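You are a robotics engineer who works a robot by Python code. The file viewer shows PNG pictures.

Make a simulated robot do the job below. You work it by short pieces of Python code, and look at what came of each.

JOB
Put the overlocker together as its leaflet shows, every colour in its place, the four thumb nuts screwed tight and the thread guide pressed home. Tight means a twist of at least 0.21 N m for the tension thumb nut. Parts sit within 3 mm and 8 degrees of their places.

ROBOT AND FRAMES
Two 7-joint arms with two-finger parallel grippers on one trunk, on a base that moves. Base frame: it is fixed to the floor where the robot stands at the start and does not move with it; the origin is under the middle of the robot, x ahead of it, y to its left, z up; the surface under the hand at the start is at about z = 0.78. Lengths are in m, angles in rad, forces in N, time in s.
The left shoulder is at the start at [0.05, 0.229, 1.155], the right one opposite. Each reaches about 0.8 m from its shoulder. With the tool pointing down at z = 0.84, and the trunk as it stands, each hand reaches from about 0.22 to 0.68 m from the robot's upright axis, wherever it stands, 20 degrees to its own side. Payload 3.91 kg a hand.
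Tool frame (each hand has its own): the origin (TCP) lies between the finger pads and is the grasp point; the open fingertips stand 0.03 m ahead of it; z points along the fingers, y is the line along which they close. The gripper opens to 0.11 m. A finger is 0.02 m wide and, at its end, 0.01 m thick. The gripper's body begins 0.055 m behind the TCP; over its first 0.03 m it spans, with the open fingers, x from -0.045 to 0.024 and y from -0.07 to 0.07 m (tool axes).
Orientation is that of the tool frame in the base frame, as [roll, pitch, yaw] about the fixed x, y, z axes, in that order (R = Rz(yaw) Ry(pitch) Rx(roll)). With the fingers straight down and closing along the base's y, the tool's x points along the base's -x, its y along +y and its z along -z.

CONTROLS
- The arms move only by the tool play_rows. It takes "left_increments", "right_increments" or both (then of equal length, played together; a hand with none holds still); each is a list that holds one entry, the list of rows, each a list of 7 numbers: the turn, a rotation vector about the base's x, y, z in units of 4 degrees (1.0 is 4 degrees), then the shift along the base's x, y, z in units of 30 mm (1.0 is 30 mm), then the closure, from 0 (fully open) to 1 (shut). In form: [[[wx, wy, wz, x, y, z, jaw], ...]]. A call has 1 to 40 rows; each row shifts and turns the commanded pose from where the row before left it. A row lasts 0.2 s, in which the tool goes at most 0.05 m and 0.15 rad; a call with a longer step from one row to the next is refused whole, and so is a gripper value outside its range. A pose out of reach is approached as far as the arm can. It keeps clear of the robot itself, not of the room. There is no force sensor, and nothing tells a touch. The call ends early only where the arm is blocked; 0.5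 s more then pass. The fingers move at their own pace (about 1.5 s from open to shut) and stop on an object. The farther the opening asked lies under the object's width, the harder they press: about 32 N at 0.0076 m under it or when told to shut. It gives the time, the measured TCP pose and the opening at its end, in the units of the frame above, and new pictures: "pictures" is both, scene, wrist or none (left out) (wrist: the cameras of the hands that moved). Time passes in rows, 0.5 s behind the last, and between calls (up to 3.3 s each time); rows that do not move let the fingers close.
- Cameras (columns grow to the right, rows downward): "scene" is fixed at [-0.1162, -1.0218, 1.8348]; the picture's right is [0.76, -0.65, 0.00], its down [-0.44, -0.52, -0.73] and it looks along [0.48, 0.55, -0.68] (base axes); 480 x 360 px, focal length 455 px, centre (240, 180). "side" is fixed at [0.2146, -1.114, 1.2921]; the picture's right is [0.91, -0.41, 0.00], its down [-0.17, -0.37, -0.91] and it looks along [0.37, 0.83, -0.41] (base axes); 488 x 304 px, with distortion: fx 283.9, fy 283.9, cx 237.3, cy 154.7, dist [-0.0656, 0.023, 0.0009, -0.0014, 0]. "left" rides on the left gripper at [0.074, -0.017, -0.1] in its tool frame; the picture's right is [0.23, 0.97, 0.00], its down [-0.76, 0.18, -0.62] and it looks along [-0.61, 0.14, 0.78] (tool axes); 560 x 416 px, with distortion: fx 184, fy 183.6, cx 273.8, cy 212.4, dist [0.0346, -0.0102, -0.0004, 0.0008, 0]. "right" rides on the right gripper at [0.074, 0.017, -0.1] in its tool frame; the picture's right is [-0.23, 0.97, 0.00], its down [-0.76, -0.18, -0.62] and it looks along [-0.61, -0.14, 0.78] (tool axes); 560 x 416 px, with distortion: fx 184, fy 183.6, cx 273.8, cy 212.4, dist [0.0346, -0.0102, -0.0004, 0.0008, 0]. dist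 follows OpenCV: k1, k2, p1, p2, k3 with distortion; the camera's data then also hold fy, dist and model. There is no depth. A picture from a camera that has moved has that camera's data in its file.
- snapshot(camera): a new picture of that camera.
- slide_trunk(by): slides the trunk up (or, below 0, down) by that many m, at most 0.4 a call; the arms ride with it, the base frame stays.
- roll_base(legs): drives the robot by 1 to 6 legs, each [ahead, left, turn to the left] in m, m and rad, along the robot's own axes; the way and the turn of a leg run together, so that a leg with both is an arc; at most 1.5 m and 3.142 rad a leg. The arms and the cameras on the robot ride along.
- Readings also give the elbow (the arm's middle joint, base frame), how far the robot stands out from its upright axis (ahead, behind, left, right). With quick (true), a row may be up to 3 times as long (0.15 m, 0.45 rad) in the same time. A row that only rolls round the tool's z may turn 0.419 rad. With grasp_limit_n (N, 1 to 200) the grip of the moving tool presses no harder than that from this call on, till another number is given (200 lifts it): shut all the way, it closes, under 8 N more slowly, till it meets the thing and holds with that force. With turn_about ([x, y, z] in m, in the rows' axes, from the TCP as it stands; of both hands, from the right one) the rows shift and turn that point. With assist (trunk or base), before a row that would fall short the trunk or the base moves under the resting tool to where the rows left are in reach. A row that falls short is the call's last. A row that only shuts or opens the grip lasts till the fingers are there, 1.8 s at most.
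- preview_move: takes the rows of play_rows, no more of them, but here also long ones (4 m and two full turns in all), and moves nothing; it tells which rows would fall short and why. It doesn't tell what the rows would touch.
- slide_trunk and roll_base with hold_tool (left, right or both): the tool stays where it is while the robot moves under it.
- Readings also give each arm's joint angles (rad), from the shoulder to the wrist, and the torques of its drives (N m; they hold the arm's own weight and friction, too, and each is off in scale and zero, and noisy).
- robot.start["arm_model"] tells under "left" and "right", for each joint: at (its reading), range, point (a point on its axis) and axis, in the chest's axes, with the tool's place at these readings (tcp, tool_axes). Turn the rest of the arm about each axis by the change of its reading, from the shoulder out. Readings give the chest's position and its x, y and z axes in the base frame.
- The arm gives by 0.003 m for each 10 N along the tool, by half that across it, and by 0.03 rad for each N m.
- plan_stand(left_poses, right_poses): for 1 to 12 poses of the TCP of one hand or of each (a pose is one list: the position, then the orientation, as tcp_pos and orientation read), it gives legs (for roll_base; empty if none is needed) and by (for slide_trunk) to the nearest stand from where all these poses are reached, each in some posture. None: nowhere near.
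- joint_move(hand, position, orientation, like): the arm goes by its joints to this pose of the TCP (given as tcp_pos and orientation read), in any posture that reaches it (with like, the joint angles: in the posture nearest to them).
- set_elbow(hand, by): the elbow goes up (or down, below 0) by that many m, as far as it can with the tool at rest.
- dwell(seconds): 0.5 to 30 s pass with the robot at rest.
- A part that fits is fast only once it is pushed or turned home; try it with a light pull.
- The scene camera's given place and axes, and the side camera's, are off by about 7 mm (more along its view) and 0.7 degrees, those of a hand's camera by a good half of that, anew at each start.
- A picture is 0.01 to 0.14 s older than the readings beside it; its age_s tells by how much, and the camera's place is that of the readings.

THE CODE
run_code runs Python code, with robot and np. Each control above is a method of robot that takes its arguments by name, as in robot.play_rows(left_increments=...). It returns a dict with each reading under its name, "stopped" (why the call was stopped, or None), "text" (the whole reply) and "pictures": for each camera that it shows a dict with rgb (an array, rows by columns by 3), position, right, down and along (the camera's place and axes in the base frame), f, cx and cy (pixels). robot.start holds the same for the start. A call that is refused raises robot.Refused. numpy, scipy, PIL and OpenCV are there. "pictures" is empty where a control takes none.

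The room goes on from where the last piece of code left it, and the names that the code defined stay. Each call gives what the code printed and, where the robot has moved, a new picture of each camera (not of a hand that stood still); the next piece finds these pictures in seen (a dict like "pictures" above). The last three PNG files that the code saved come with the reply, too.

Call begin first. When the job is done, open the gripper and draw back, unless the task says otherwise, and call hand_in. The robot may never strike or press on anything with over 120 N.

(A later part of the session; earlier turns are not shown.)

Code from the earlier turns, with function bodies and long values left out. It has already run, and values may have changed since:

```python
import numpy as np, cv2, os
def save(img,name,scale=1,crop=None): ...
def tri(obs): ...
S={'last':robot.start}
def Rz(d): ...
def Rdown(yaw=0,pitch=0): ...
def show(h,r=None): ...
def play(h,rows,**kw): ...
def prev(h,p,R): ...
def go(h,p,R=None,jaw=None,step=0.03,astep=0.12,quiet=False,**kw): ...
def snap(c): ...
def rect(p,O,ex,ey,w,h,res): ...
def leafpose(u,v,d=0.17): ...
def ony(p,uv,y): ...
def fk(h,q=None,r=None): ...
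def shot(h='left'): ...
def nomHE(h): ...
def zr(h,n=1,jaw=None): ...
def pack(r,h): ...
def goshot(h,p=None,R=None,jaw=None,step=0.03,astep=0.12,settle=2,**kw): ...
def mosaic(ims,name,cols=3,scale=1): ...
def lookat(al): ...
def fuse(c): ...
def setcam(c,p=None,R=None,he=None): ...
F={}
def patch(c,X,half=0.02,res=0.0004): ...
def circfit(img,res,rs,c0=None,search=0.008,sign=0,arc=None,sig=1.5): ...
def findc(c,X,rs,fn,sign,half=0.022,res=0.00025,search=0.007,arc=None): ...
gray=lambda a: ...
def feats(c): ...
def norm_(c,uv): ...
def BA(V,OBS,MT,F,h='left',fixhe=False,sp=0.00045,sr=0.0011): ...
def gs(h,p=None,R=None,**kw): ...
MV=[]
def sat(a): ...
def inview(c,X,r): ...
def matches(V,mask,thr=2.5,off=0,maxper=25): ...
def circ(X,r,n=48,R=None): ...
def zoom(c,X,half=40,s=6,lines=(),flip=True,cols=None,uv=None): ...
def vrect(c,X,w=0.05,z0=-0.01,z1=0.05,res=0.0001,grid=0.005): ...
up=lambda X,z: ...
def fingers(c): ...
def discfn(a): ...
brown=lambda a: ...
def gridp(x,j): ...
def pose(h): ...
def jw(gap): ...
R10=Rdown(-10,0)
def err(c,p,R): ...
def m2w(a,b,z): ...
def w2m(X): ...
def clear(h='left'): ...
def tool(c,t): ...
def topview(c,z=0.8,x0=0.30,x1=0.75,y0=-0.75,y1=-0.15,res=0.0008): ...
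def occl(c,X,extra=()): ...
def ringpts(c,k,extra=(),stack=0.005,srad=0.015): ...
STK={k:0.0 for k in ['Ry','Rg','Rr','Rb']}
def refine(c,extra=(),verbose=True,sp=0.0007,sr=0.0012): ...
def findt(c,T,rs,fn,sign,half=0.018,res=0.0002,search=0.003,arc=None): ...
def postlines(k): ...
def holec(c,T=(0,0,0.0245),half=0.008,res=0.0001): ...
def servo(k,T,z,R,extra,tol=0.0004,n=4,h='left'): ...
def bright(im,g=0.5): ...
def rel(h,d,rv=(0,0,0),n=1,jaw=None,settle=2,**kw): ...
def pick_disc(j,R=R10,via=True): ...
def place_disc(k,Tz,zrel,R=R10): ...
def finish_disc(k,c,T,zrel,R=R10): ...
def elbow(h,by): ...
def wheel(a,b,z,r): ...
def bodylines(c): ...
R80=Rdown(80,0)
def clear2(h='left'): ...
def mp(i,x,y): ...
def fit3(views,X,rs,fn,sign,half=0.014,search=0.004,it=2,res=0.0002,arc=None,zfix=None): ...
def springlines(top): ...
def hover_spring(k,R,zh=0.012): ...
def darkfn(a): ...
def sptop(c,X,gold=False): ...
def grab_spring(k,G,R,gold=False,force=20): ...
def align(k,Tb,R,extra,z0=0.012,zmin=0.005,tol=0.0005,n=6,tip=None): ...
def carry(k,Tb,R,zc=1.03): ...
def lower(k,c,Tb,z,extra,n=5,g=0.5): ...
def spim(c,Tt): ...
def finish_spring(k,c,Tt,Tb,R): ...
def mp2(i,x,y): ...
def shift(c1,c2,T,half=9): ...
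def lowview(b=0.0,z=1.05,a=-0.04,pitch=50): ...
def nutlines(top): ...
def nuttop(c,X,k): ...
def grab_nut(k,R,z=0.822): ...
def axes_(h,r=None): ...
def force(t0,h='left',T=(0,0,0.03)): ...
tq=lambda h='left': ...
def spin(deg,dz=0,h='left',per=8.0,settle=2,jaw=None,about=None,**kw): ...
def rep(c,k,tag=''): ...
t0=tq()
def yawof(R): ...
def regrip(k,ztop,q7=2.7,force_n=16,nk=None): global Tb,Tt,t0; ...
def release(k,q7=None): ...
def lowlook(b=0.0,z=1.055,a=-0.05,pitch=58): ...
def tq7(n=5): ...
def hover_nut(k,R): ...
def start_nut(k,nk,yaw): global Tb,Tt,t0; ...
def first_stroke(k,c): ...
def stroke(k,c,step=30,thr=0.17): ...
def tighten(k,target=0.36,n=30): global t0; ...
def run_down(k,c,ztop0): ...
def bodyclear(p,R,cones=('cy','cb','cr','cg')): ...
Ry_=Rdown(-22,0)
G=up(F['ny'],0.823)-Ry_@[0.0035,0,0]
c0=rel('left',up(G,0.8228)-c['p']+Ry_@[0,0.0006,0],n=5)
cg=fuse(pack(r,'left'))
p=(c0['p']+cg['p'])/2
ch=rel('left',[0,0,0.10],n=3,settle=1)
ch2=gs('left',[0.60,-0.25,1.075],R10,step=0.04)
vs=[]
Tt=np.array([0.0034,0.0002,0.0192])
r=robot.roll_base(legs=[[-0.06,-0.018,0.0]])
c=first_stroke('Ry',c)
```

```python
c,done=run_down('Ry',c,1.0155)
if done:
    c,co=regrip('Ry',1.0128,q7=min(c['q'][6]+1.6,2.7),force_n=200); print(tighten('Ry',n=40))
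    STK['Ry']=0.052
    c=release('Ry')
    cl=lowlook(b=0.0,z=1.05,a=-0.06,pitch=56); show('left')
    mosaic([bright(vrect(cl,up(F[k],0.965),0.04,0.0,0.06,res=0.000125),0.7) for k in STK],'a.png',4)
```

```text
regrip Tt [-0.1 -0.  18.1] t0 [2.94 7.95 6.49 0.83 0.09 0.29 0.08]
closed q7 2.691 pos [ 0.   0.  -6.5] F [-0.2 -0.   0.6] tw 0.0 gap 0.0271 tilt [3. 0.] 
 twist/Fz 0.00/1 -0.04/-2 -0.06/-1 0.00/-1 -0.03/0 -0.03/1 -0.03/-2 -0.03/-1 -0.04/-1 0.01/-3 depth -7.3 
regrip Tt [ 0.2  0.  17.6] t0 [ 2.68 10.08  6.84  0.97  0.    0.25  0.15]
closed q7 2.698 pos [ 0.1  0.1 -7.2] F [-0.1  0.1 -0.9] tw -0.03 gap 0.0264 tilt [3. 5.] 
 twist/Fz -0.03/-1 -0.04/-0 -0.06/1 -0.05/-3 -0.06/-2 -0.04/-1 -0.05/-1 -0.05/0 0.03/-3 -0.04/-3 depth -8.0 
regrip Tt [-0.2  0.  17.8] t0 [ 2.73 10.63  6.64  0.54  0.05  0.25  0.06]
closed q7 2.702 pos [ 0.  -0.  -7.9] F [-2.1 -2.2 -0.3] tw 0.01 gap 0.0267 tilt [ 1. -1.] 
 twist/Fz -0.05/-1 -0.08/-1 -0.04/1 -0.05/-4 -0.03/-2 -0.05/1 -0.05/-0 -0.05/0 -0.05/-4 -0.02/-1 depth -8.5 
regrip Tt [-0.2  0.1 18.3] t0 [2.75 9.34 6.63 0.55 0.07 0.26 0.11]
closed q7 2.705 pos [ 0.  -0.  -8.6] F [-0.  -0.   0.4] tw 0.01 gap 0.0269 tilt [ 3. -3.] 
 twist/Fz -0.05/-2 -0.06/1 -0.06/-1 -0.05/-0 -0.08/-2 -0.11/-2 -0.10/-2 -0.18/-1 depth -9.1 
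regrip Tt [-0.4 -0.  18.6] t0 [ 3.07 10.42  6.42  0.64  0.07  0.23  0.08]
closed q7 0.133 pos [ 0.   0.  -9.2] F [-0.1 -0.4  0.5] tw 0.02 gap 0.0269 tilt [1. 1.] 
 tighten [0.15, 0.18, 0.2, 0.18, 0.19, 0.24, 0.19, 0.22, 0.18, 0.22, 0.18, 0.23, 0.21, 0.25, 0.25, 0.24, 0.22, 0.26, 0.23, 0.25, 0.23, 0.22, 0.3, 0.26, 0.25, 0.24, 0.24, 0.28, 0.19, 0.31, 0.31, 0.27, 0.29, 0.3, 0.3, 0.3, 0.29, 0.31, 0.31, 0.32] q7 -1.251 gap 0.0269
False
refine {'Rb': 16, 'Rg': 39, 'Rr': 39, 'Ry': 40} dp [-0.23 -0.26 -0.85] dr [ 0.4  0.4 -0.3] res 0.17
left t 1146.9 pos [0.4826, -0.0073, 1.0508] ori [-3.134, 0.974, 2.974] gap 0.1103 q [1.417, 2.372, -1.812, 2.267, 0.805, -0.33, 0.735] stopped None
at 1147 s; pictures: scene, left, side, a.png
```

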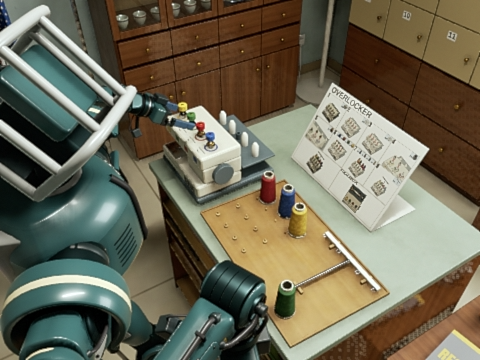

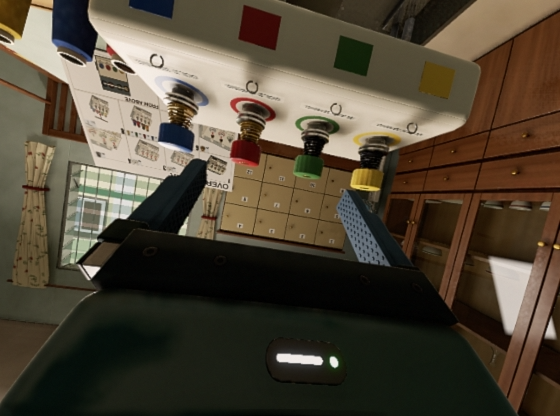

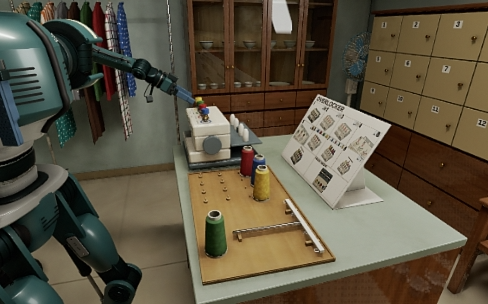

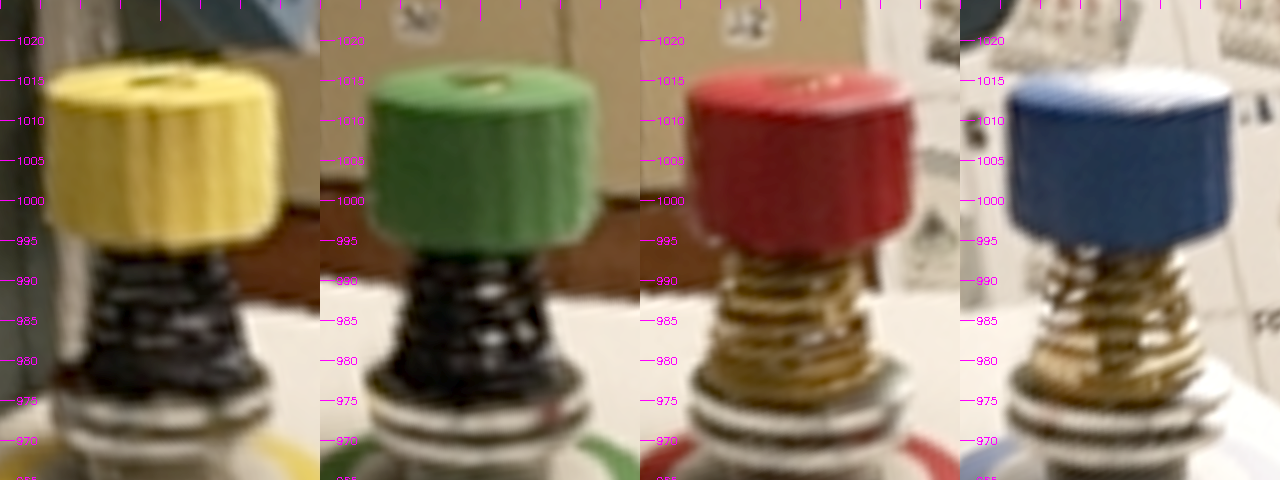

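```python
go('left',m2w(-0.06,0.0,1.085),Rdown(-10,20),quiet=True)
go('left',up(F['Ry'],1.075),R10,jaw=jw(0.039),quiet=True)
go('left',up(F['Ry'],1.032),R10,step=0.01,quiet=True)
c,co=regrip('Ry',1.0128,q7=0.5,force_n=200); print(tighten('Ry',target=0.35,n=25))
c=release('Ry')
PV=[]
for a,b,z,y in [(0.17,0.09,1.04,-10),(0.19,0.0,1.02,-10),(0.17,-0.09,1.02,-10),(0.16,-0.02,1.02,70),(0.16,0.0,1.02,-90)]:
    if not PV: go('left',m2w(0.1,0.09,1.075),R10,jaw=jw(0.07),quiet=True)
    t=prev('left',m2w(a,b,z),Rdown(y,0))
    if 'every' not in t: print(a,b,y,t); continue
    PV.append(gs('left',m2w(a,b,z),Rdown(y,0),astep=0.14)); print(S['last']['left_joint angles'],clear2())
mosaic([c['rgb'][:260,60:500] for c in PV],'a.png',3,1.2)
```

```text
regrip Tt [-0.  -0.  17.9] t0 [ 3.   11.97  6.25  0.15  0.07  0.28  0.12]
closed q7 0.496 pos [-0.1 -0.  -9.2] F [-0.2 -0.8  0.4] tw -0.01 gap 0.0268 tilt [-5. -2.] 
 tighten [0.27, 0.24, 0.25, 0.21, 0.2, 0.2, 0.15, 0.31, 0.3, 0.35, 0.37] q7 0.126 gap 0.026
True
0.17 0.09 -10 left hand would fall short: row 2 (row 2: the arm is stretched; short by 0.034 m and 0.0 rad; no clear posture reaches the last pose from here; it does with the base 0.071 m ahead and 0.071 to the left; it does with the tool turned by [0.297, -0.436, 0.0] rad about the base axes; with assist the robot looks for a place from which the rows are in reach)
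[1.443, 0.789, -0.628, 0.161, 0.719, -1.604, -0.361] (np.float64(0.242), np.float64(0.202))
[1.054, 0.887, -0.518, 0.908, 0.908, -1.824, 0.086] (np.float64(0.187), np.float64(0.154))
[1.033, 0.904, -0.309, 0.777, 0.735, -1.836, 1.267] (np.float64(0.188), np.float64(0.153))
[1.127, 0.995, -0.607, 0.707, 0.97, -1.74, -1.531] (np.float64(0.209), np.float64(0.172))
at 1176 s; pictures: scene, left, side, a.png
```

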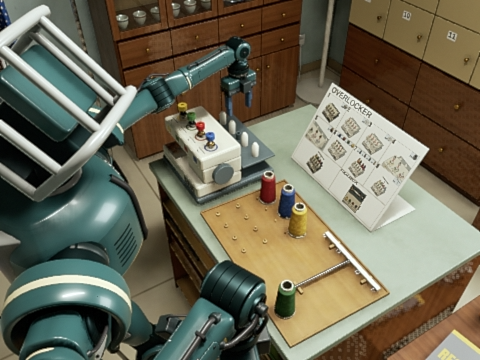

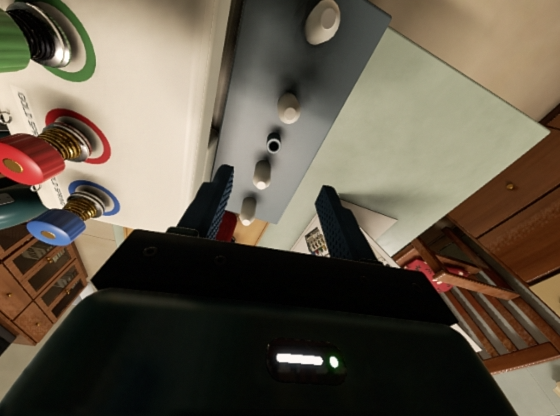

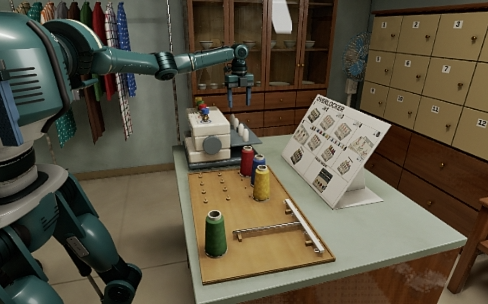

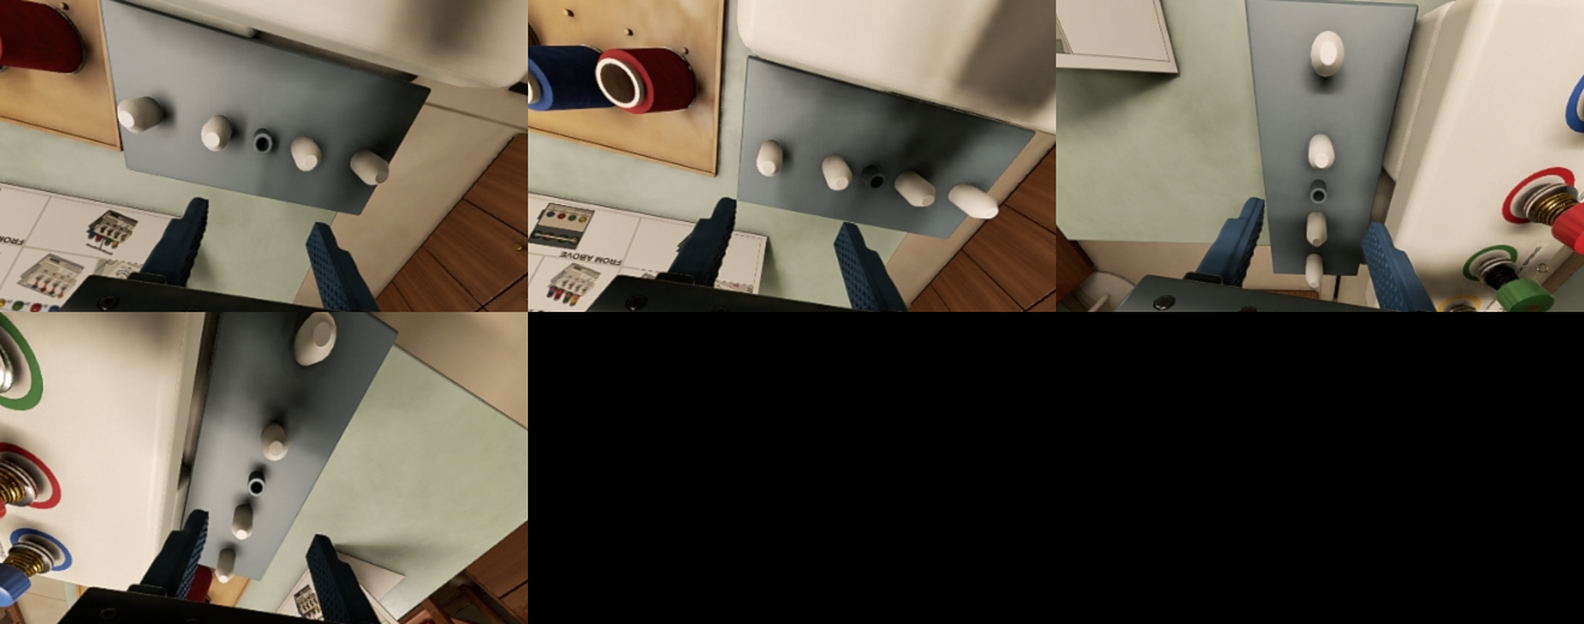

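```python
m4={'pb':{0:(128,115),1:(766,164),2:(1327,51)},'pr':{0:(214,140),1:(841,181),2:(1323,159),3:(242,533)},'pg':{0:(310,163),1:(927,198),2:(1315,242),3:(276,448)},'py':{0:(382,177),1:(991,210),3:(323,327)},'sock':{0:(263,143),1:(878,181),2:(1319,196),3:(257,486)}}
for k,v in m4.items():
    X,e=tri([(PV[i],mp(i,*uv)) for i,uv in v.items()]); print(k,X,w2m(X),np.abs(e).max()); F[k]=X
F['sock'],e,r,vs=fit3([PV[0],PV[2],PV[3],MV[4],MV[5],MV[7],MV[8],MV[11],MV[12]],F['sock'],[0.005,0.0055,0.006],gray,1); print(F['sock'],w2m(F['sock']),e,r)
print('shelf',[w2m(tri(o)[0]) for o in ([(PV[0],mp(0,127,169)),(PV[1],mp(1,738,201))],[(PV[0],mp(0,360,215)),(PV[1],mp(1,948,239)),(PV[3],mp(3,398,331))])])
ims=[bright(vrect(c,up(F[k],0.87),0.05,-0.015,0.075,res=0.0003,grid=0.005),0.8) for c,k in ((PV[1],'py'),(PV[2],'pg'),(PV[3],'pr'),(PV[2],'sock'),(PV[3],'sock'),(MV[10],'sock'),(PV[1],'sock'))]
mosaic(ims,'a.png',7,1.3)
mosaic(vs+[cv2.resize(patch(PV[i],F[k],0.02,0.0002),(141,141)) for k in ('pb','pr','pg','py') for i in m4[k]],'b.png',9)
```

```text
pb [ 0.6786 -0.1515  0.9174] [ 0.1559 -0.1103  0.9174] 1.6
pr [ 0.6899 -0.0842  0.921 ] [ 0.1564 -0.042   0.921 ] 1.7
pg [ 0.7041 -0.0006  0.9222] [0.157  0.0428 0.9222] 1.2
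py [0.7146 0.0682 0.9188] [0.1564 0.1124 0.9188] 0.7
sock [ 0.6964 -0.0417  0.8985] [0.156  0.0009 0.8985] 0.9
[ 0.6966 -0.0429  0.8993] [ 0.1564 -0.0002  0.8993] 0.8 0.005911872828859922
shelf [array([ 0.2156, -0.1369,  0.8799]), array([0.2167, 0.1398, 0.874 ])]
at 1176 s; pictures: a.png, b.png
```

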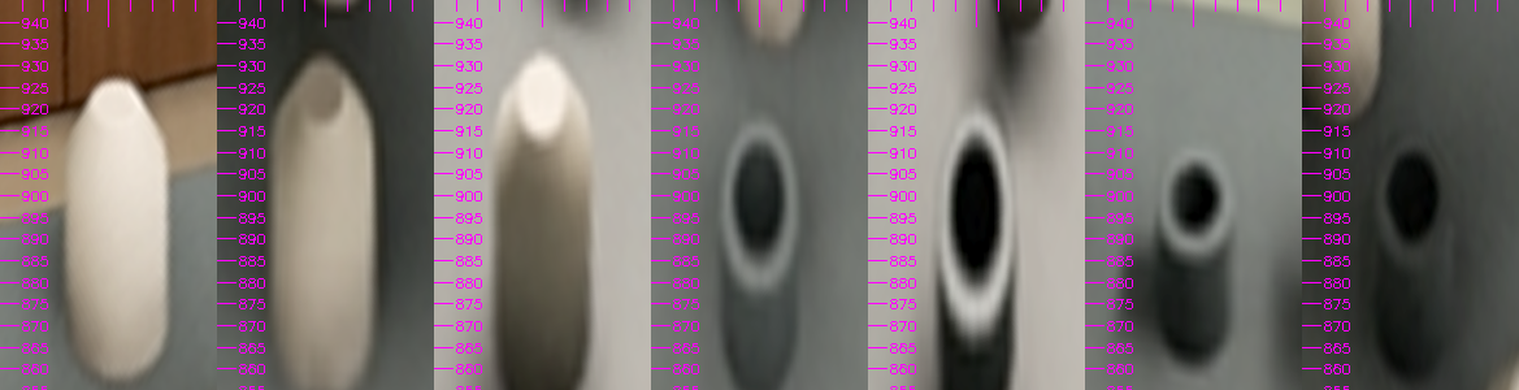

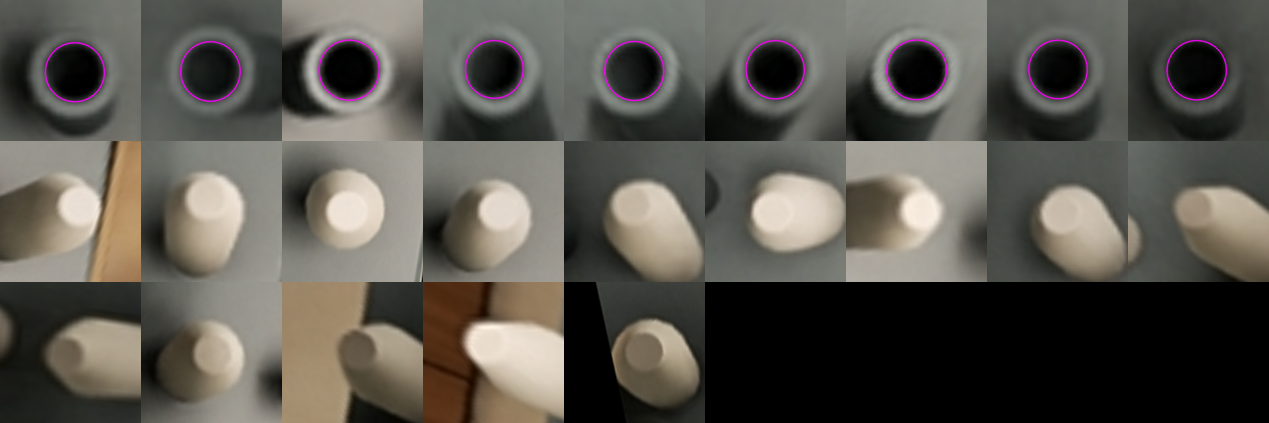

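```python
for k,vv in (('pb',[PV[0],PV[1],PV[2],MV[11]]),('pr',[PV[0],PV[1],PV[2],PV[3],MV[11]]),('pg',[PV[0],PV[1],PV[3],MV[11],MV[12]]),('py',[PV[0],PV[3],MV[7],MV[11]])):
    X,e,r,vs=fit3(vv,m2w(0.1564,{'pb':-0.109,'pr':-0.042,'pg':0.042,'py':0.109}[k],0.9225),[0.0052],gray,0,search=0.002,zfix=0.9225); print(k,w2m(X)); F[k]=X
go('left',[0.55,-0.25,1.10],R10,step=0.04,astep=0.14)
def goto_base(x,y,th):
    bx_,by_,h=S['last']['robot x, y, heading']; d=Rz(np.degrees(-h))@np.array([x-bx_,y-by_,0])
    legs=[[float(d[0]),float(d[1]),0.0]]
    if abs(th-h)>0.01: legs.append([0.0,0.0,float(th-h)])
    r=robot.roll_base(legs=legs); S['last']=r; print('base',r['robot x, y, heading'],r['stopped'],r['left_tcp_pos'],r['stands out'])
goto_base(0.05,-0.29,-0.53)
for p,R in ((up(F['py'],0.975),R80),(up(F['py'],1.08),R80),(up(F['cy'],0.888),R80),(up(F['cg'],0.888),Rdown(20,0)),(up(F['cy'],0.888),Rdown(-100,0))): print(prev('left',p,R))
```

```text
pb [ 0.1568 -0.1088  0.9225]
pr [ 0.1568 -0.0417  0.9225]
pg [0.1569 0.043  0.9225]
py [0.157  0.1091 0.9225]
left t 1178.7 pos [0.5486, -0.2504, 1.1001] ori [3.14, 0.0, 2.966] gap 0.0696 q [1.229, 1.129, -0.942, 1.731, 1.471, -1.906, 0.862] stopped None
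base [0.0469, -0.2886, -0.525] None [0.623, -0.1921, 1.0999] [0.494, 0.295, 0.572, 0.594]
every row is in reach
every row is in reach
every row is in reach
every row is in reach
every row is in reach
at 1181 s; pictures: scene, right, left, side
```

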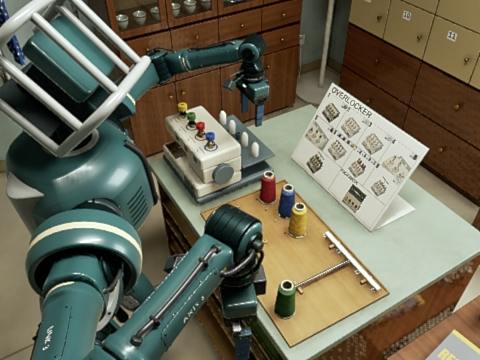

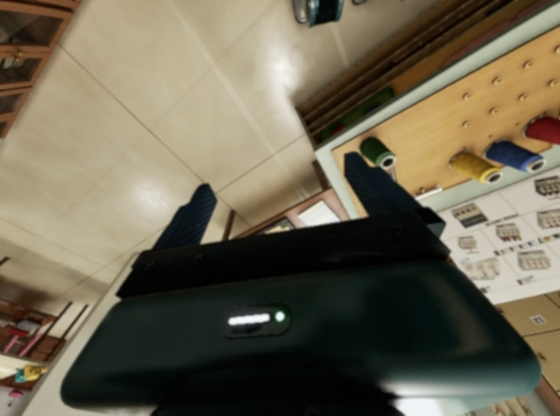

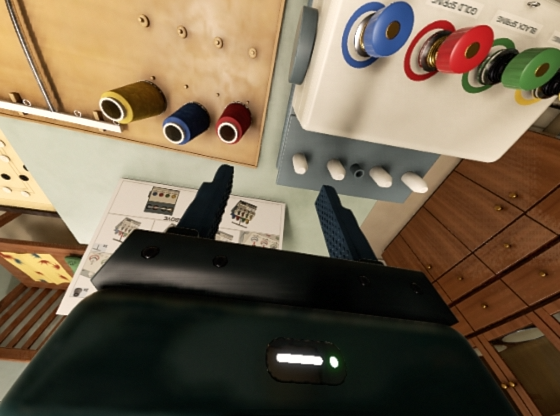

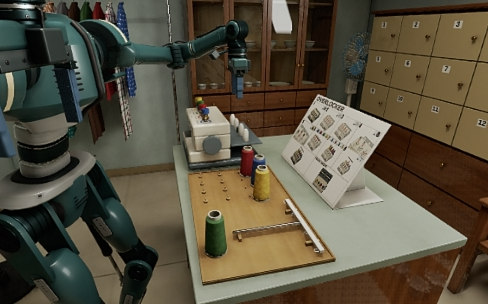

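```python
for k,b in (('pb',-0.109),('pr',-0.0422),('pg',0.0424),('py',0.109)): F[k]=m2w(0.1567,b,0.9225)
CH=0.111
def conelines(top,ax=np.array([0,0,1.])): return [circ(top,0.0123),circ(top-0.0125*ax,0.021),circ(top-CH*ax,0.028)]
def conetop(c,X): return findc(c,X,[0.0123],gray,1,half=0.022,res=0.0003,search=0.004)
def pick_cone(k,R):
    X=F[k]; go('left',up(X,1.04),R,step=0.04,astep=0.14,jaw=jw(0.07),quiet=True)
    c=gs('left',up(X,0.94),R); W,r,s,v=conetop(c,X); d=W-X; print('cone off',(d*1e3).round(1),round(s,1),clear2())
    if np.linalg.norm(d)>0.003: save(zoom(c,X,60,5,conelines(X)),'a.png'); raise RuntimeError('cone moved')
    X=X+0.5*d
    c0=gs('left',up(X,0.886),R,step=0.015); print(err(c0,up(X,0.886),R),clear2())
    r=play('left',zr('left',5,1.0),grasp_limit_n=25,pictures='wrist'); cg=fuse(pack(r,'left'))
    Tt=cg['R'].T@(X-(c0['p']+cg['p'])/2); Tt[1]=0
    rel('left',[0,0,0.02],n=3,settle=0); ch=rel('left',[0,0,0.14],n=5,settle=2)
    W,r,s,v=conetop(ch,tool(ch,Tt)); T2=ch['R'].T@(W-ch['p']); print('gap',ch['gap'],'Tt',(Tt*1e3).round(1),'seen',(T2*1e3).round(1),round(s,1))
    return T2,[zoom(x,tool(x,[0,0,0.02]),70,3,conelines(t)) for x,t in ((c0,X),(ch,W))]
Tt,im1=pick_cone('cy',R80)
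c=gs('left',m2w(0.157,-0.2,1.06),R80,step=0.03)
s1=snap('side')
mosaic(im1+[zoom(s1,tool(c,[0,0,0.04]),35,6,conelines(tool(c,Tt)),flip=False)],'a.png',3)
```

```text
cone off [0.4 0.7 0. ] 4.0 (np.float64(0.162), np.float64(0.126))
(array([-0.3,  0.2, -1.6]), array([ 0.3, -2.2, -1.4])) (np.float64(0.14), np.float64(0.112))
gap 0.0453 Tt [  0.4   0.  -13.1] seen [ -2.6  -1.9 -13.1] 2.0
at 1193 s; pictures: scene, left, side, a.png
```

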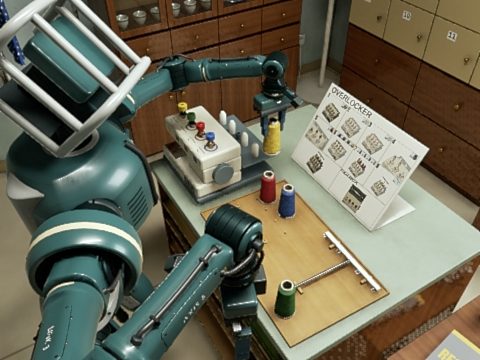

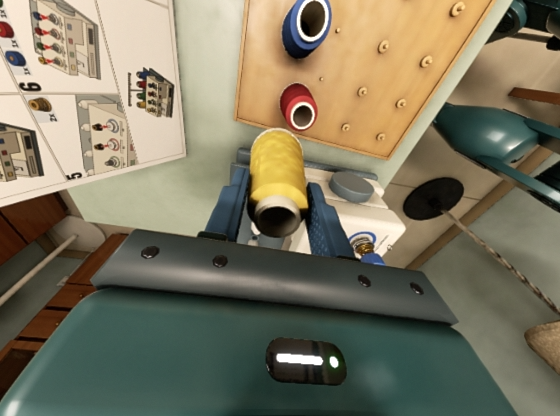

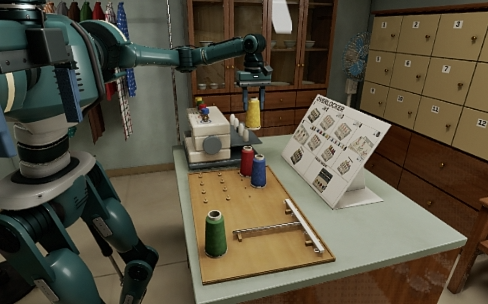

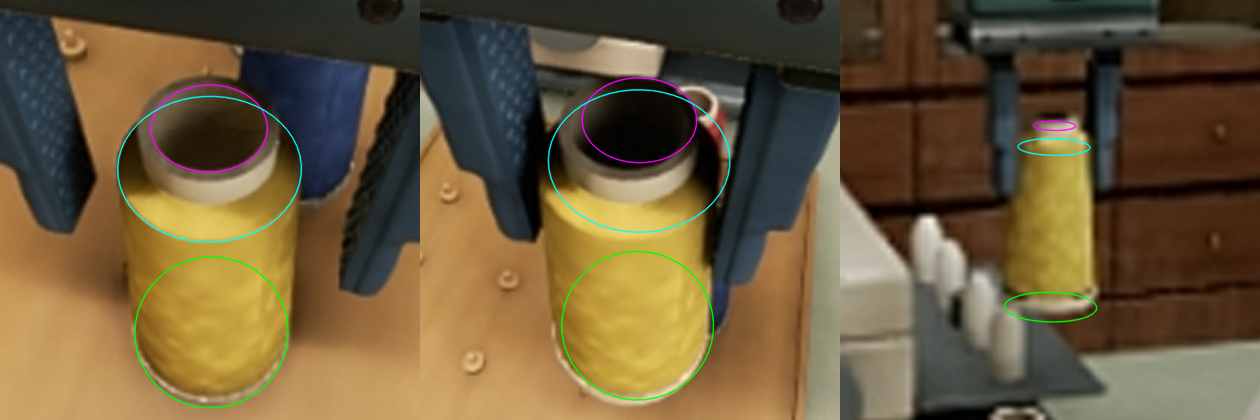

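```python
Tt=np.array([0.0004,0,-0.0131]); SH=0.8735
def cim(c,Tt): return zoom(c,tool(c,[0,0,0.03]),65,3,conelines(tool(c,Tt),-c['R'][:,2]))
def place_cone(k,Tt,R,zc=0.965):
    global t0
    Tb=Tt+[0,0,CH]
    go('left',up(F[k],zc)-R@Tb,R,step=0.03,astep=0.14,quiet=True)
    c=gs('left',up(F[k],0.932)-R@Tb,R,step=0.012)
    for i in range(2):
        e=tool(c,Tb)-up(F[k],0.932)
        if np.hypot(*e[:2])<0.0008: break
        c=rel('left',-0.7*e)
    print('hover',((tool(c,Tb)-up(F[k],0.932))*1e3).round(1),c['gap'],clear2()); ims=[cim(c,Tt)]; t0=tq()
    for z in (0.918,0.908,0.897,0.886,0.879,0.875,0.8725):
        e=tool(c,Tb)-up(F[k],z); c=rel('left',-e*[0.4,0.4,1],n=2,settle=1); f,tw=force(t0)
        print('  z',round(tool(c,Tb)[2],4),((tool(c,Tb)-F[k])[:2]*1e3).round(1),'F',f,c['gap'])
        if f[2]<-5 or np.abs(f[:2]).max()>8: break
    ims.append(cim(c,Tt)); return c,ims,tool(c,Tb)[2]
c,ims,zb=place_cone('py',Tt,R80)
s1=snap('side'); mosaic(ims+[zoom(s1,up(F['py'],0.93),39,5,conelines(up(F['py'],SH+CH)),flip=False)],'a.png',3)
```

```text
hover [ 0.7  0.3 -0.1] 0.0453 (np.float64(0.249), np.float64(0.208))
  z 0.9173 [-0.3 -0.4] F [ 0.3 -0.3 -0.6] 0.0453
  z 0.9087 [-0.  -0.7] F [ 1.5  1.5 -0.7] 0.0453
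  z 0.8968 [ 0.2 -0.5] F [ 0.3  0.2 -1.1] 0.0453
  z 0.8858 [-0.7 -0.1] F [-0.2  0.8  0.5] 0.0453
  z 0.88 [ 0.2 -1. ] F [ 1.1  1.4 -1.2] 0.0453
  z 0.8748 [-0.  -0.9] F [ 2.4  1.7 -3.6] 0.0455
  z 0.8746 [-0.1 -0.7] F [ 2.1  2.6 -5.2] 0.0455
at 1204 s; pictures: scene, left, side, a.png
```

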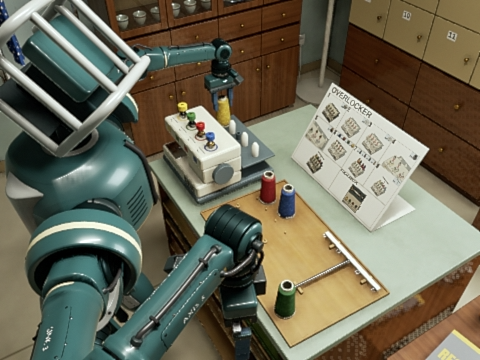

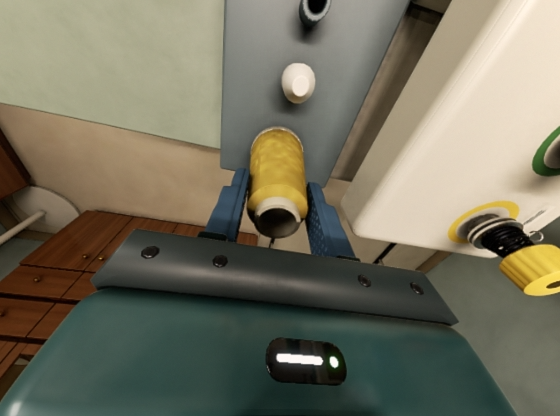

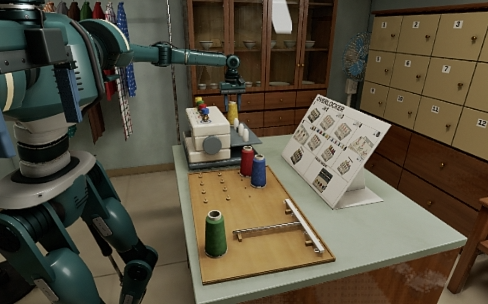

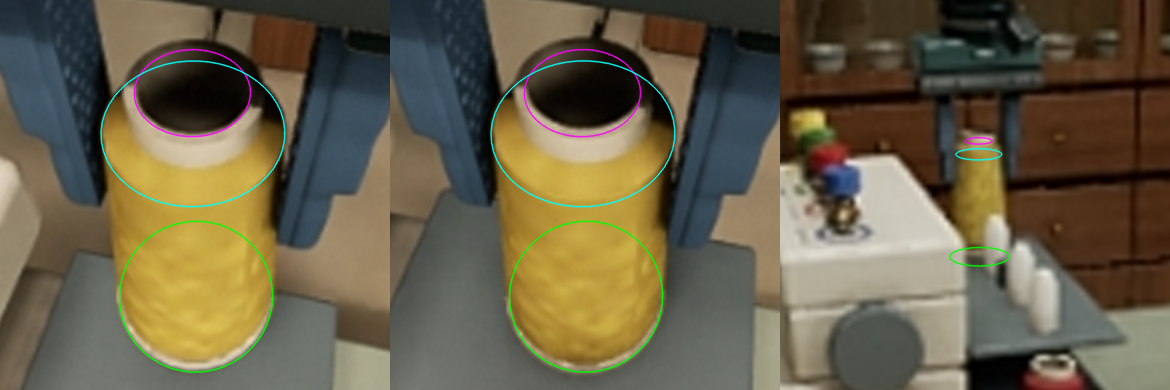

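```python
def pick_cone(k,R):
    X=F[k]; go('left',up(X,1.04),R,step=0.04,astep=0.14,jaw=jw(0.07),quiet=True)
    c=gs('left',up(X,0.94),R); W,r,s,v=conetop(c,X); d=W-X; print('cone off',(d*1e3).round(1),round(s,1),clear2())
    if np.linalg.norm(d)>0.003: save(zoom(c,X,60,5,conelines(X)),'a.png'); raise RuntimeError('cone moved')
    X=X+0.5*d
    c0=gs('left',up(X,0.886),R,step=0.015); print(err(c0,up(X,0.886),R),clear2())
    r=play('left',zr('left',5,1.0),grasp_limit_n=25,pictures='wrist'); cg=fuse(pack(r,'left'))
    Tt=cg['R'].T@(X-(c0['p']+cg['p'])/2); Tt[1]=0
    rel('left',[0,0,0.02],n=3,settle=0); ch=rel('left',[0,0,0.15],n=5,settle=1); print('gap',ch['gap'],'Tt',(Tt*1e3).round(1))
    if not 0.04<ch['gap']<0.05: raise RuntimeError('no cone')
    return Tt,[cim(ch,Tt)]
def let_go_cone(k):
    rel('left',[0,0,0.001],settle=0); rel('left',[0,0,0],jaw=jw(0.068),settle=3)
    c=rel('left',[0,0,0.085],n=4); X=up(F[k],0.875+CH); W,r,s,v=conetop(c,X); print('placed top off',((W-X)*1e3).round(1),round(s,1))
    return [zoom(c,X,65,3,conelines(X))]
im0=let_go_cone('py')
go('left',m2w(0.157,-0.22,1.07),R80,step=0.04,quiet=True)
R20=Rdown(20,0)
Tt,im1=pick_cone('cg',R20)
go('left',m2w(0.157,-0.24,1.065),R80,step=0.035,astep=0.1,quiet=True)
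c,ims,zb=place_cone('pg',Tt,R80)
mosaic(im0+im1+ims,'a.png',4,0.8)
```

```text
placed top off [-0.3 -1.2  0. ] 4.9
cone off [-0.3 -0.6  0. ] 4.4 (np.float64(0.233), np.float64(0.243))
(array([ 0.4, -1. , -0.2]), array([-0.1, -2.3,  5.9])) (np.float64(0.22), np.float64(0.239))
gap 0.0441 Tt [  0.2   0.  -11.1]
hover [ 0.1 -0.  -0.4] 0.0441 (np.float64(0.254), np.float64(0.212))
  z 0.9176 [ 0.8 -0.3] F [-0.  -0.1 -0.2] 0.0441
  z 0.9064 [-1.1 -0.3] F [-0.   0.1  0.3] 0.0441
  z 0.8973 [-0.1  0.6] F [-0.3  0.3  0.5] 0.0441
  z 0.888 [ 0.  -0.1] F [ 0.3 -0.1 -1.3] 0.0441
  z 0.8789 [-0.2 -0. ] F [-0.2  0.1  0.3] 0.0441
  z 0.8749 [-0.  -0.6] F [-0.1  0.1  0.2] 0.0441
  z 0.8747 [ 0.1 -0.7] F [ 0.8  0.1 -5.2] 0.0441
at 1233 s; pictures: scene, left, side, a.png
```

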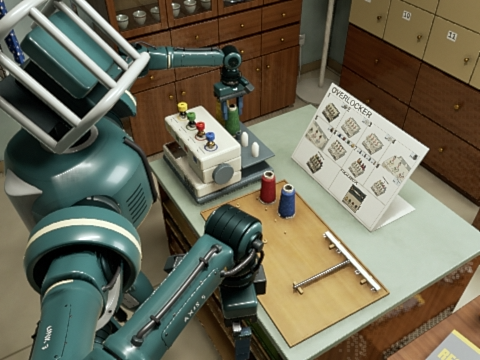

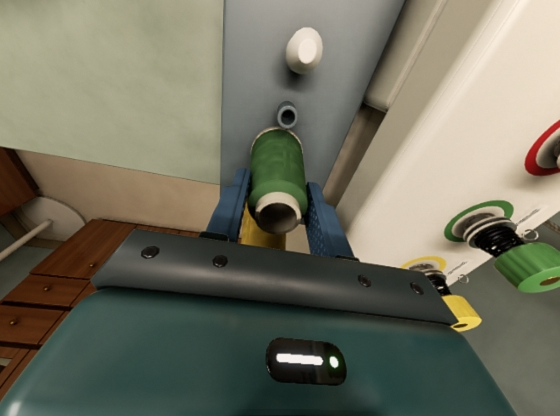

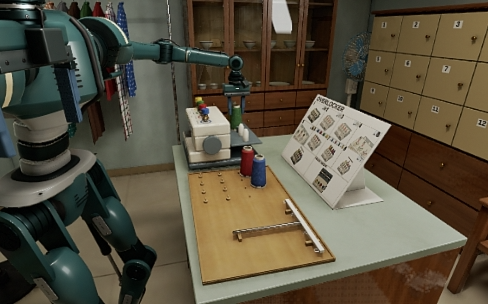

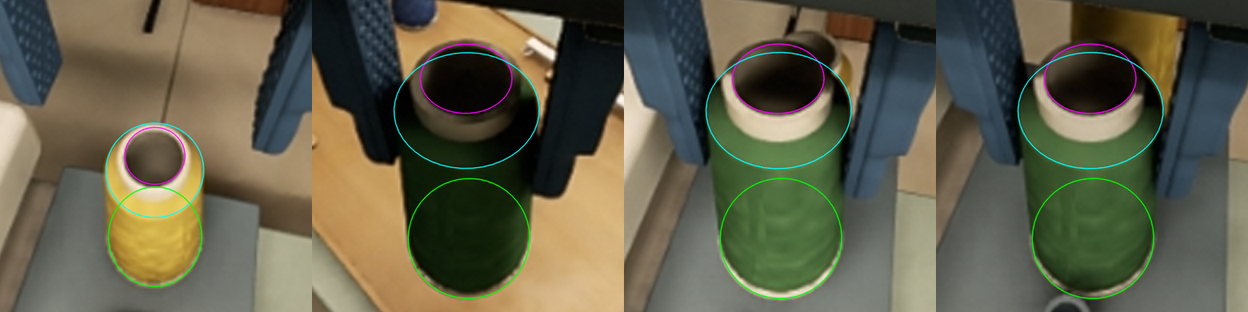

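```python
im0=let_go_cone('pg')
go('left',m2w(0.157,-0.22,1.07),R80,step=0.04,quiet=True)
go('left',up(F['cr'],1.0),R80,step=0.04,quiet=True); elbow('left',0.06); print(clear2())
Tt,im1=pick_cone('cr',R80)
go('left',m2w(0.157,-0.22,1.065),R80,step=0.03,quiet=True)
c,ims,zb=place_cone('pr',Tt,R80)
mosaic(im0+im1+ims,'a.png',4,0.8)
```

```text
placed top off [-0.8 -1.   0. ] 4.8
elbow [0.4926, -0.0004, 1.2339] [1.55, 0.977, -1.707, 1.611, 1.553, -1.419, 2.555]
(np.float64(0.238), np.float64(0.209))
cone off [-0.6 -0.5  0. ] 4.1 (np.float64(0.187), np.float64(0.169))
(array([-0.4,  0. ,  2.4]), array([-0.7, -0.1, -6. ])) (np.float64(0.145), np.float64(0.135))
gap 0.0434 Tt [ 0.1  0.  -9.5]
hover [-0.  -0.4  0.6] 0.0434 (np.float64(0.261), np.float64(0.221))
  z 0.9176 [ 0.3 -0.5] F [0.1 0.3 1.5] 0.0434
  z 0.9083 [-0.2 -0.1] F [0.1 0.  0.7] 0.0434
  z 0.8963 [-0.8  0.2] F [0.1 0.2 0.8] 0.0434
  z 0.887 [0.2 0.3] F [-0.3  0.1  0.8] 0.0434
  z 0.877 [-0.1  0.1] F [0.1 0.2 0.4] 0.0434
  z 0.8755 [-0.6 -0.9] F [-0.4  0.3  0.8] 0.0434
  z 0.8731 [0.3 0. ] F [0.3 0.6 0.2] 0.0434
at 1258 s; pictures: scene, left, side, a.png
```

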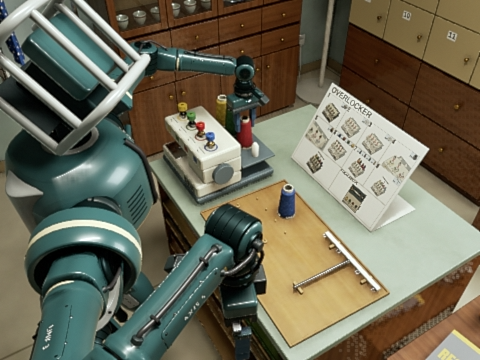

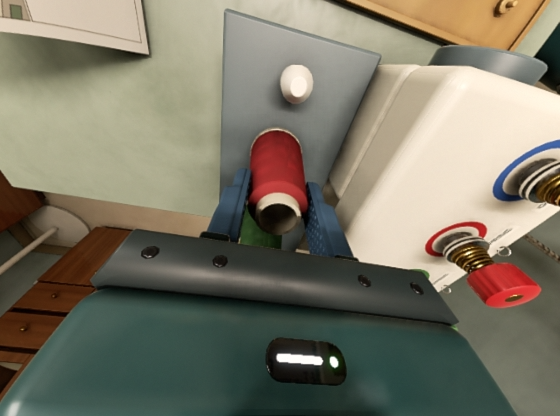

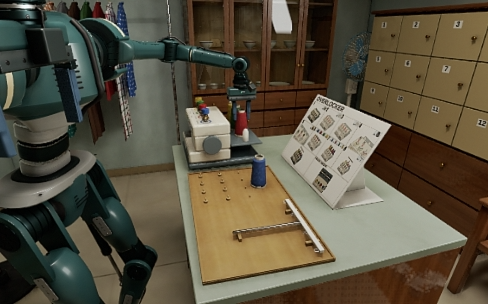

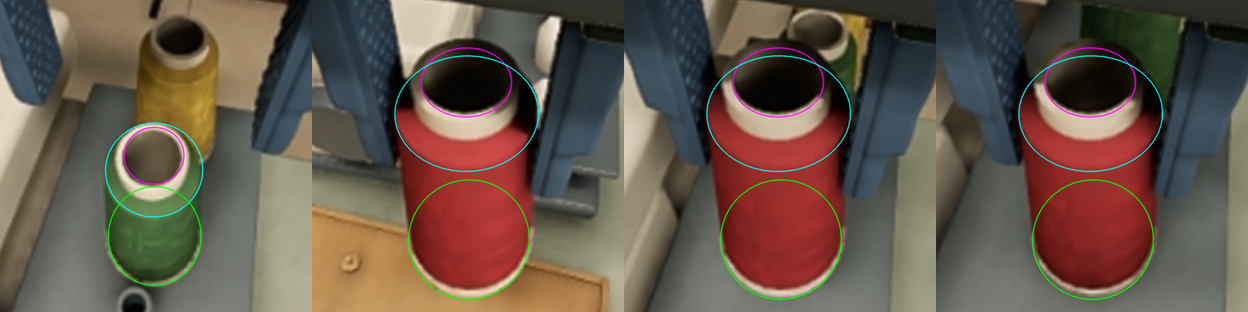

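```python
for i in range(3):
    c=rel('left',[0,0,-0.0015],settle=1); f,tw=force(t0); print(tool(c,Tt+[0,0,CH])[2],f)
    if f[2]<-2.5: break
im0=let_go_cone('pr')
go('left',m2w(0.157,-0.22,1.07),R80,step=0.04,quiet=True)
go('left',up(F['cb'],1.0),R80,step=0.04,quiet=True); elbow('left',0.04)
Tt,im1=pick_cone('cb',R80)
go('left',m2w(0.157,-0.22,1.065),R80,step=0.03,quiet=True)
c,ims,zb=place_cone('pb',Tt,R80)
mosaic(im0+im1+ims,'a.png',4,0.8)
```

```text
0.8730910911134931 [ 0.1  0.3 -1.9]
0.8728314057804595 [-0.4 -0.4 -5.8]
placed top off [1.1 0.2 0. ] 4.9
elbow [0.5161, -0.0784, 1.2359] [1.562, 0.712, -1.731, 1.412, 1.59, -1.403, 2.625]
cone off [ 0.5 -0.5  0. ] 4.1 (np.float64(0.212), np.float64(0.186))
(array([-0.9, -1.3,  1.4]), array([0.3, 0.1, 2.3])) (np.float64(0.175), np.float64(0.155))
gap 0.0444 Tt [ -1.4   0.  -10.2]
hover [-0.3  0.3 -0.2] 0.0444 (np.float64(0.262), np.float64(0.228))
  z 0.9184 [-0.1 -0.1] F [ 0.6 -0.2 -0.6] 0.0444
  z 0.9079 [-0.4  0.7] F [ 0.7 -1.7 -1.2] 0.0444
  z 0.8965 [-1.1 -0.6] F [ 0.3 -1.6 -1.3] 0.0444
  z 0.8867 [-0.3 -0.7] F [ 1.  -0.7 -2.3] 0.0444
  z 0.8792 [-0.4  0.4] F [ 0.7 -0.  -1.7] 0.0444
  z 0.8755 [0.5 0.7] F [ 2.3 -1.5 -2. ] 0.0444
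  z 0.874 [-0.6  0. ] F [ 2.8 -2.4 -3.9] 0.0444
at 1284 s; pictures: scene, left, side, a.png
```

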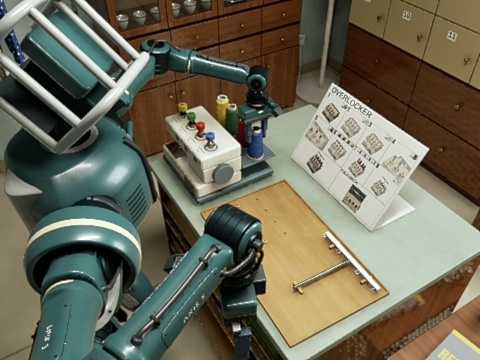

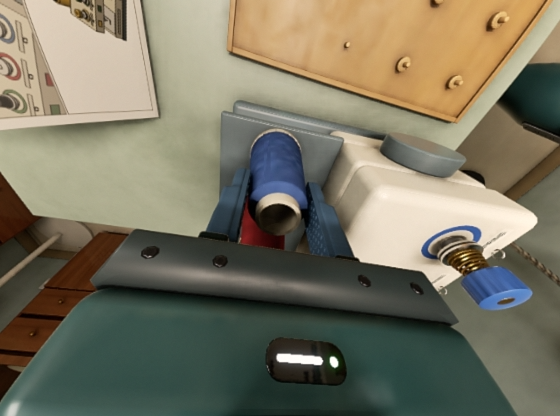

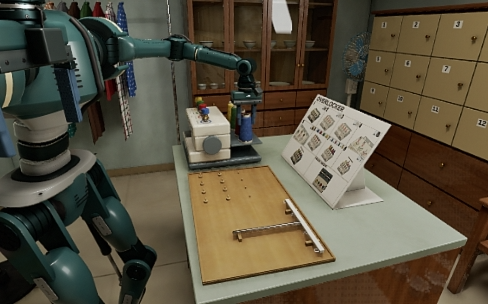

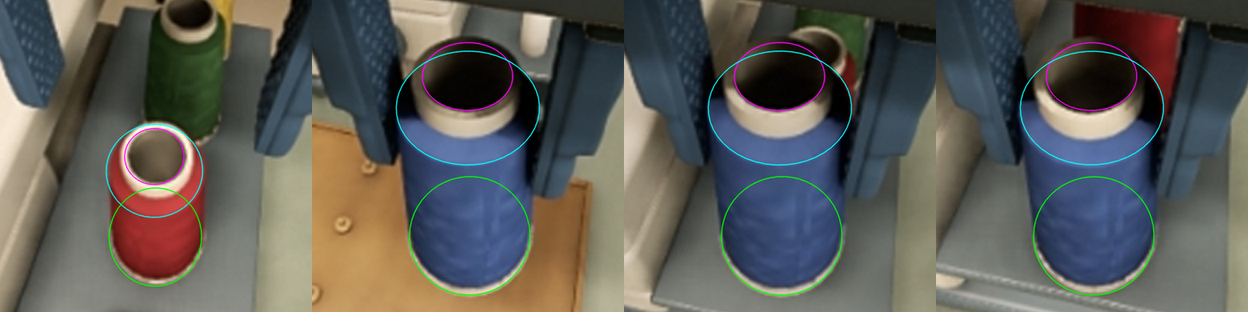

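```python
im0=let_go_cone('pb')
go('left',m2w(0.157,-0.22,1.08),R80,step=0.04,quiet=True)
go('left',[0.55,-0.35,1.06],R10,step=0.04,astep=0.14,quiet=True)
goto_base(0.015,-0.50,-0.53)
TV=[]
for p,y,pt in [([0.52,-0.58,0.90],-12,0),([0.62,-0.60,0.90],-12,0),([0.60,-0.56,0.90],75,0),([0.56,-0.62,0.90],-100,0),([0.46,-0.56,0.88],-100,0),([0.47,-0.58,0.88],-12,0)]:
    t=prev('left',p,Rdown(y,pt))
    if 'every' not in t: print(p,y,t); continue
    TV.append(gs('left',p,Rdown(y,pt),astep=0.14,jaw=0))
mosaic([c['rgb'][:260,60:500] for c in TV],'a.png',3,1.2)
```

```text
placed top off [ 0.4 -0.1  0. ] 4.8
base [0.0231, -0.5036, -0.529] None [0.5163, -0.5643, 1.0591] [0.511, 0.295, 0.5, 0.595]
at 1309 s; pictures: scene, right, left, side, a.png
```

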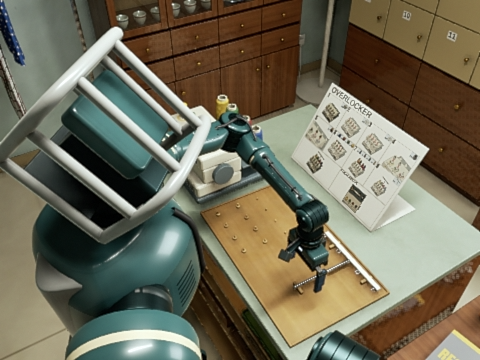

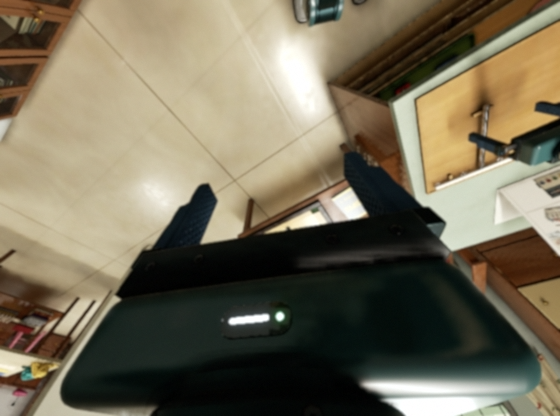

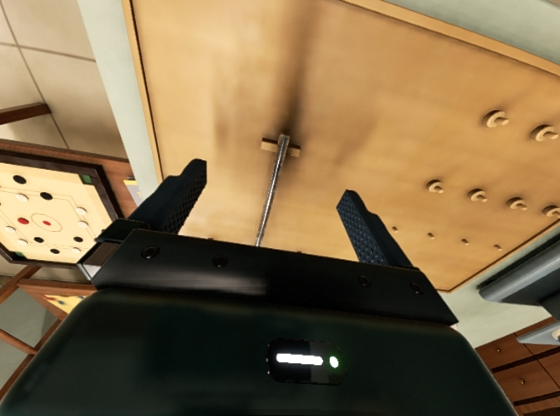

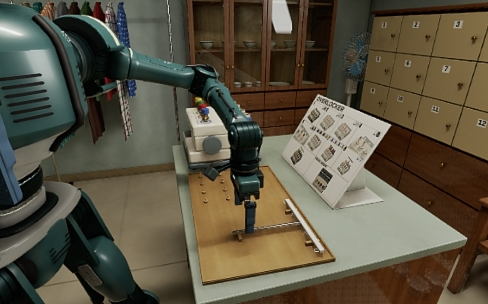

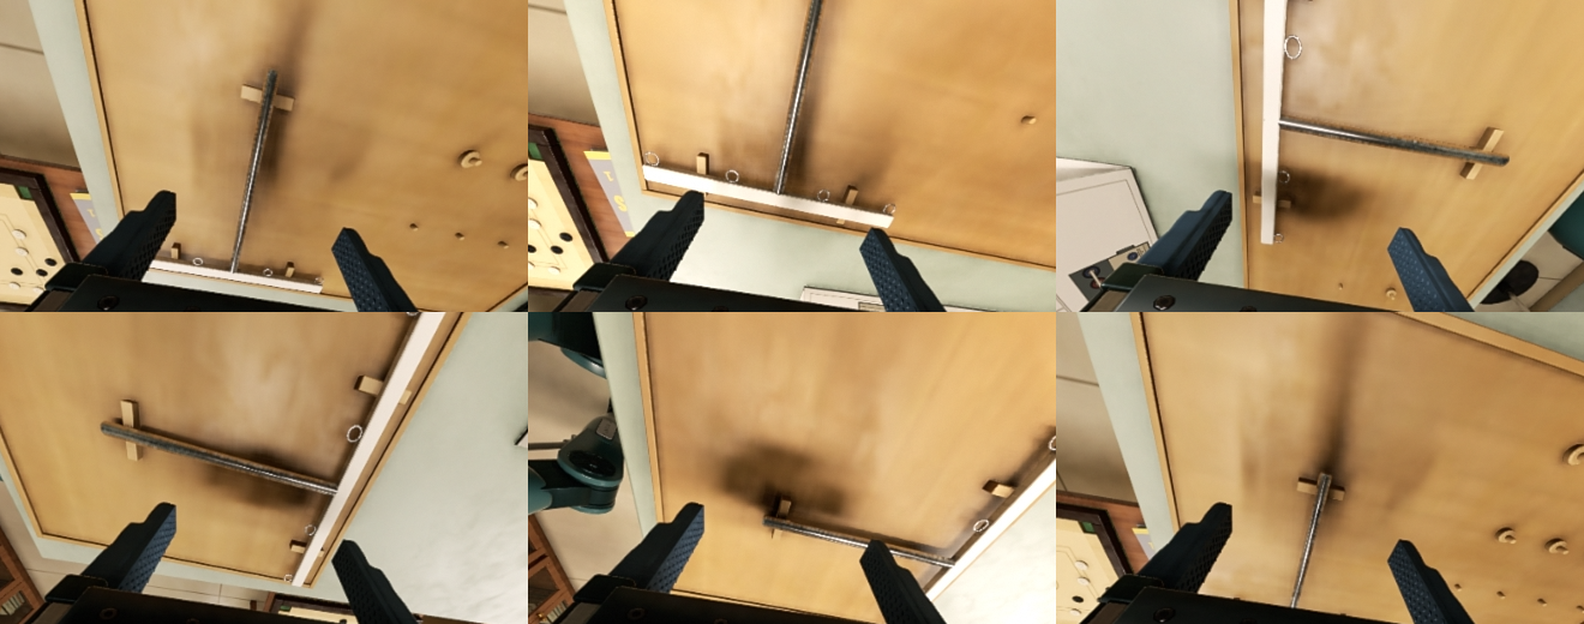

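```python
print(clear2(),S['last']['left_elbow'])
tipX,e=tri([(TV[0],mp(0,272,72)),(TV[2],mp(2,1509,161)),(TV[3],mp(3,102,428)),(TV[4],mp(4,764,520)),(TV[5],mp(5,1325,476))]); print('tip',tipX,e)
junc,e=tri([(TV[0],mp(0,235,270)),(TV[1],mp(1,779,192)),(TV[2],mp(2,1281,124)),(TV[3],mp(3,335,490))]); print('junction',junc,e)
gu=(junc-tipX); gu[2]=0; gu/=np.linalg.norm(gu); gv=np.cross([0,0,1],gu); print(np.linalg.norm(junc-tipX),np.degrees(np.arctan2(gu[1],gu[0])))
def gview_(c,z,u0,u1,v0,v1,res=0.0002):
    im=rect(c,up(tipX,z)+u0*gu+v1*gv,gu,-gv,u1-u0,v1-v0,res)
    y=int(v1/res); 
    if 0<=y<im.shape[0]: im[y,::4]=(255,0,255)
    for u in np.arange(np.ceil(u0/0.01)*0.01,u1,0.01):
        x=int(round((u-u0)/res)); cv2.line(im,(x,0),(x,8),(255,0,255),1); cv2.putText(im,'%.0f'%(u*1e3),(x+2,18),0,0.35,(255,0,255),1)
    return im
mosaic([gview_(TV[i],0.802,-0.02,0.23,-0.017,0.017) for i in (0,1,2,3,4,5)],'a.png',1)
mosaic([gview_(TV[i],0.807,0.16,0.23,-0.13,0.13,0.0004) for i in (1,2,3)],'b.png',3)
```

```text
(np.float64(0.232), np.float64(0.232)) [0.4698, -0.2887, 1.1458]
tip [ 0.4415 -0.5726  0.8074] [[0.5, -1.1], [-2.1, 0.3], [-0.2, 0.2], [-0.2, 1.7], [0.9, -0.4]]
junction [ 0.6248 -0.6088  0.807 ] [[-1.1, 0.4], [0.4, 0.1], [-0.0, -0.0], [-0.3, -1.2]]
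0.18680911264345026 -11.155956093378565
at 1309 s; pictures: a.png, b.png
```

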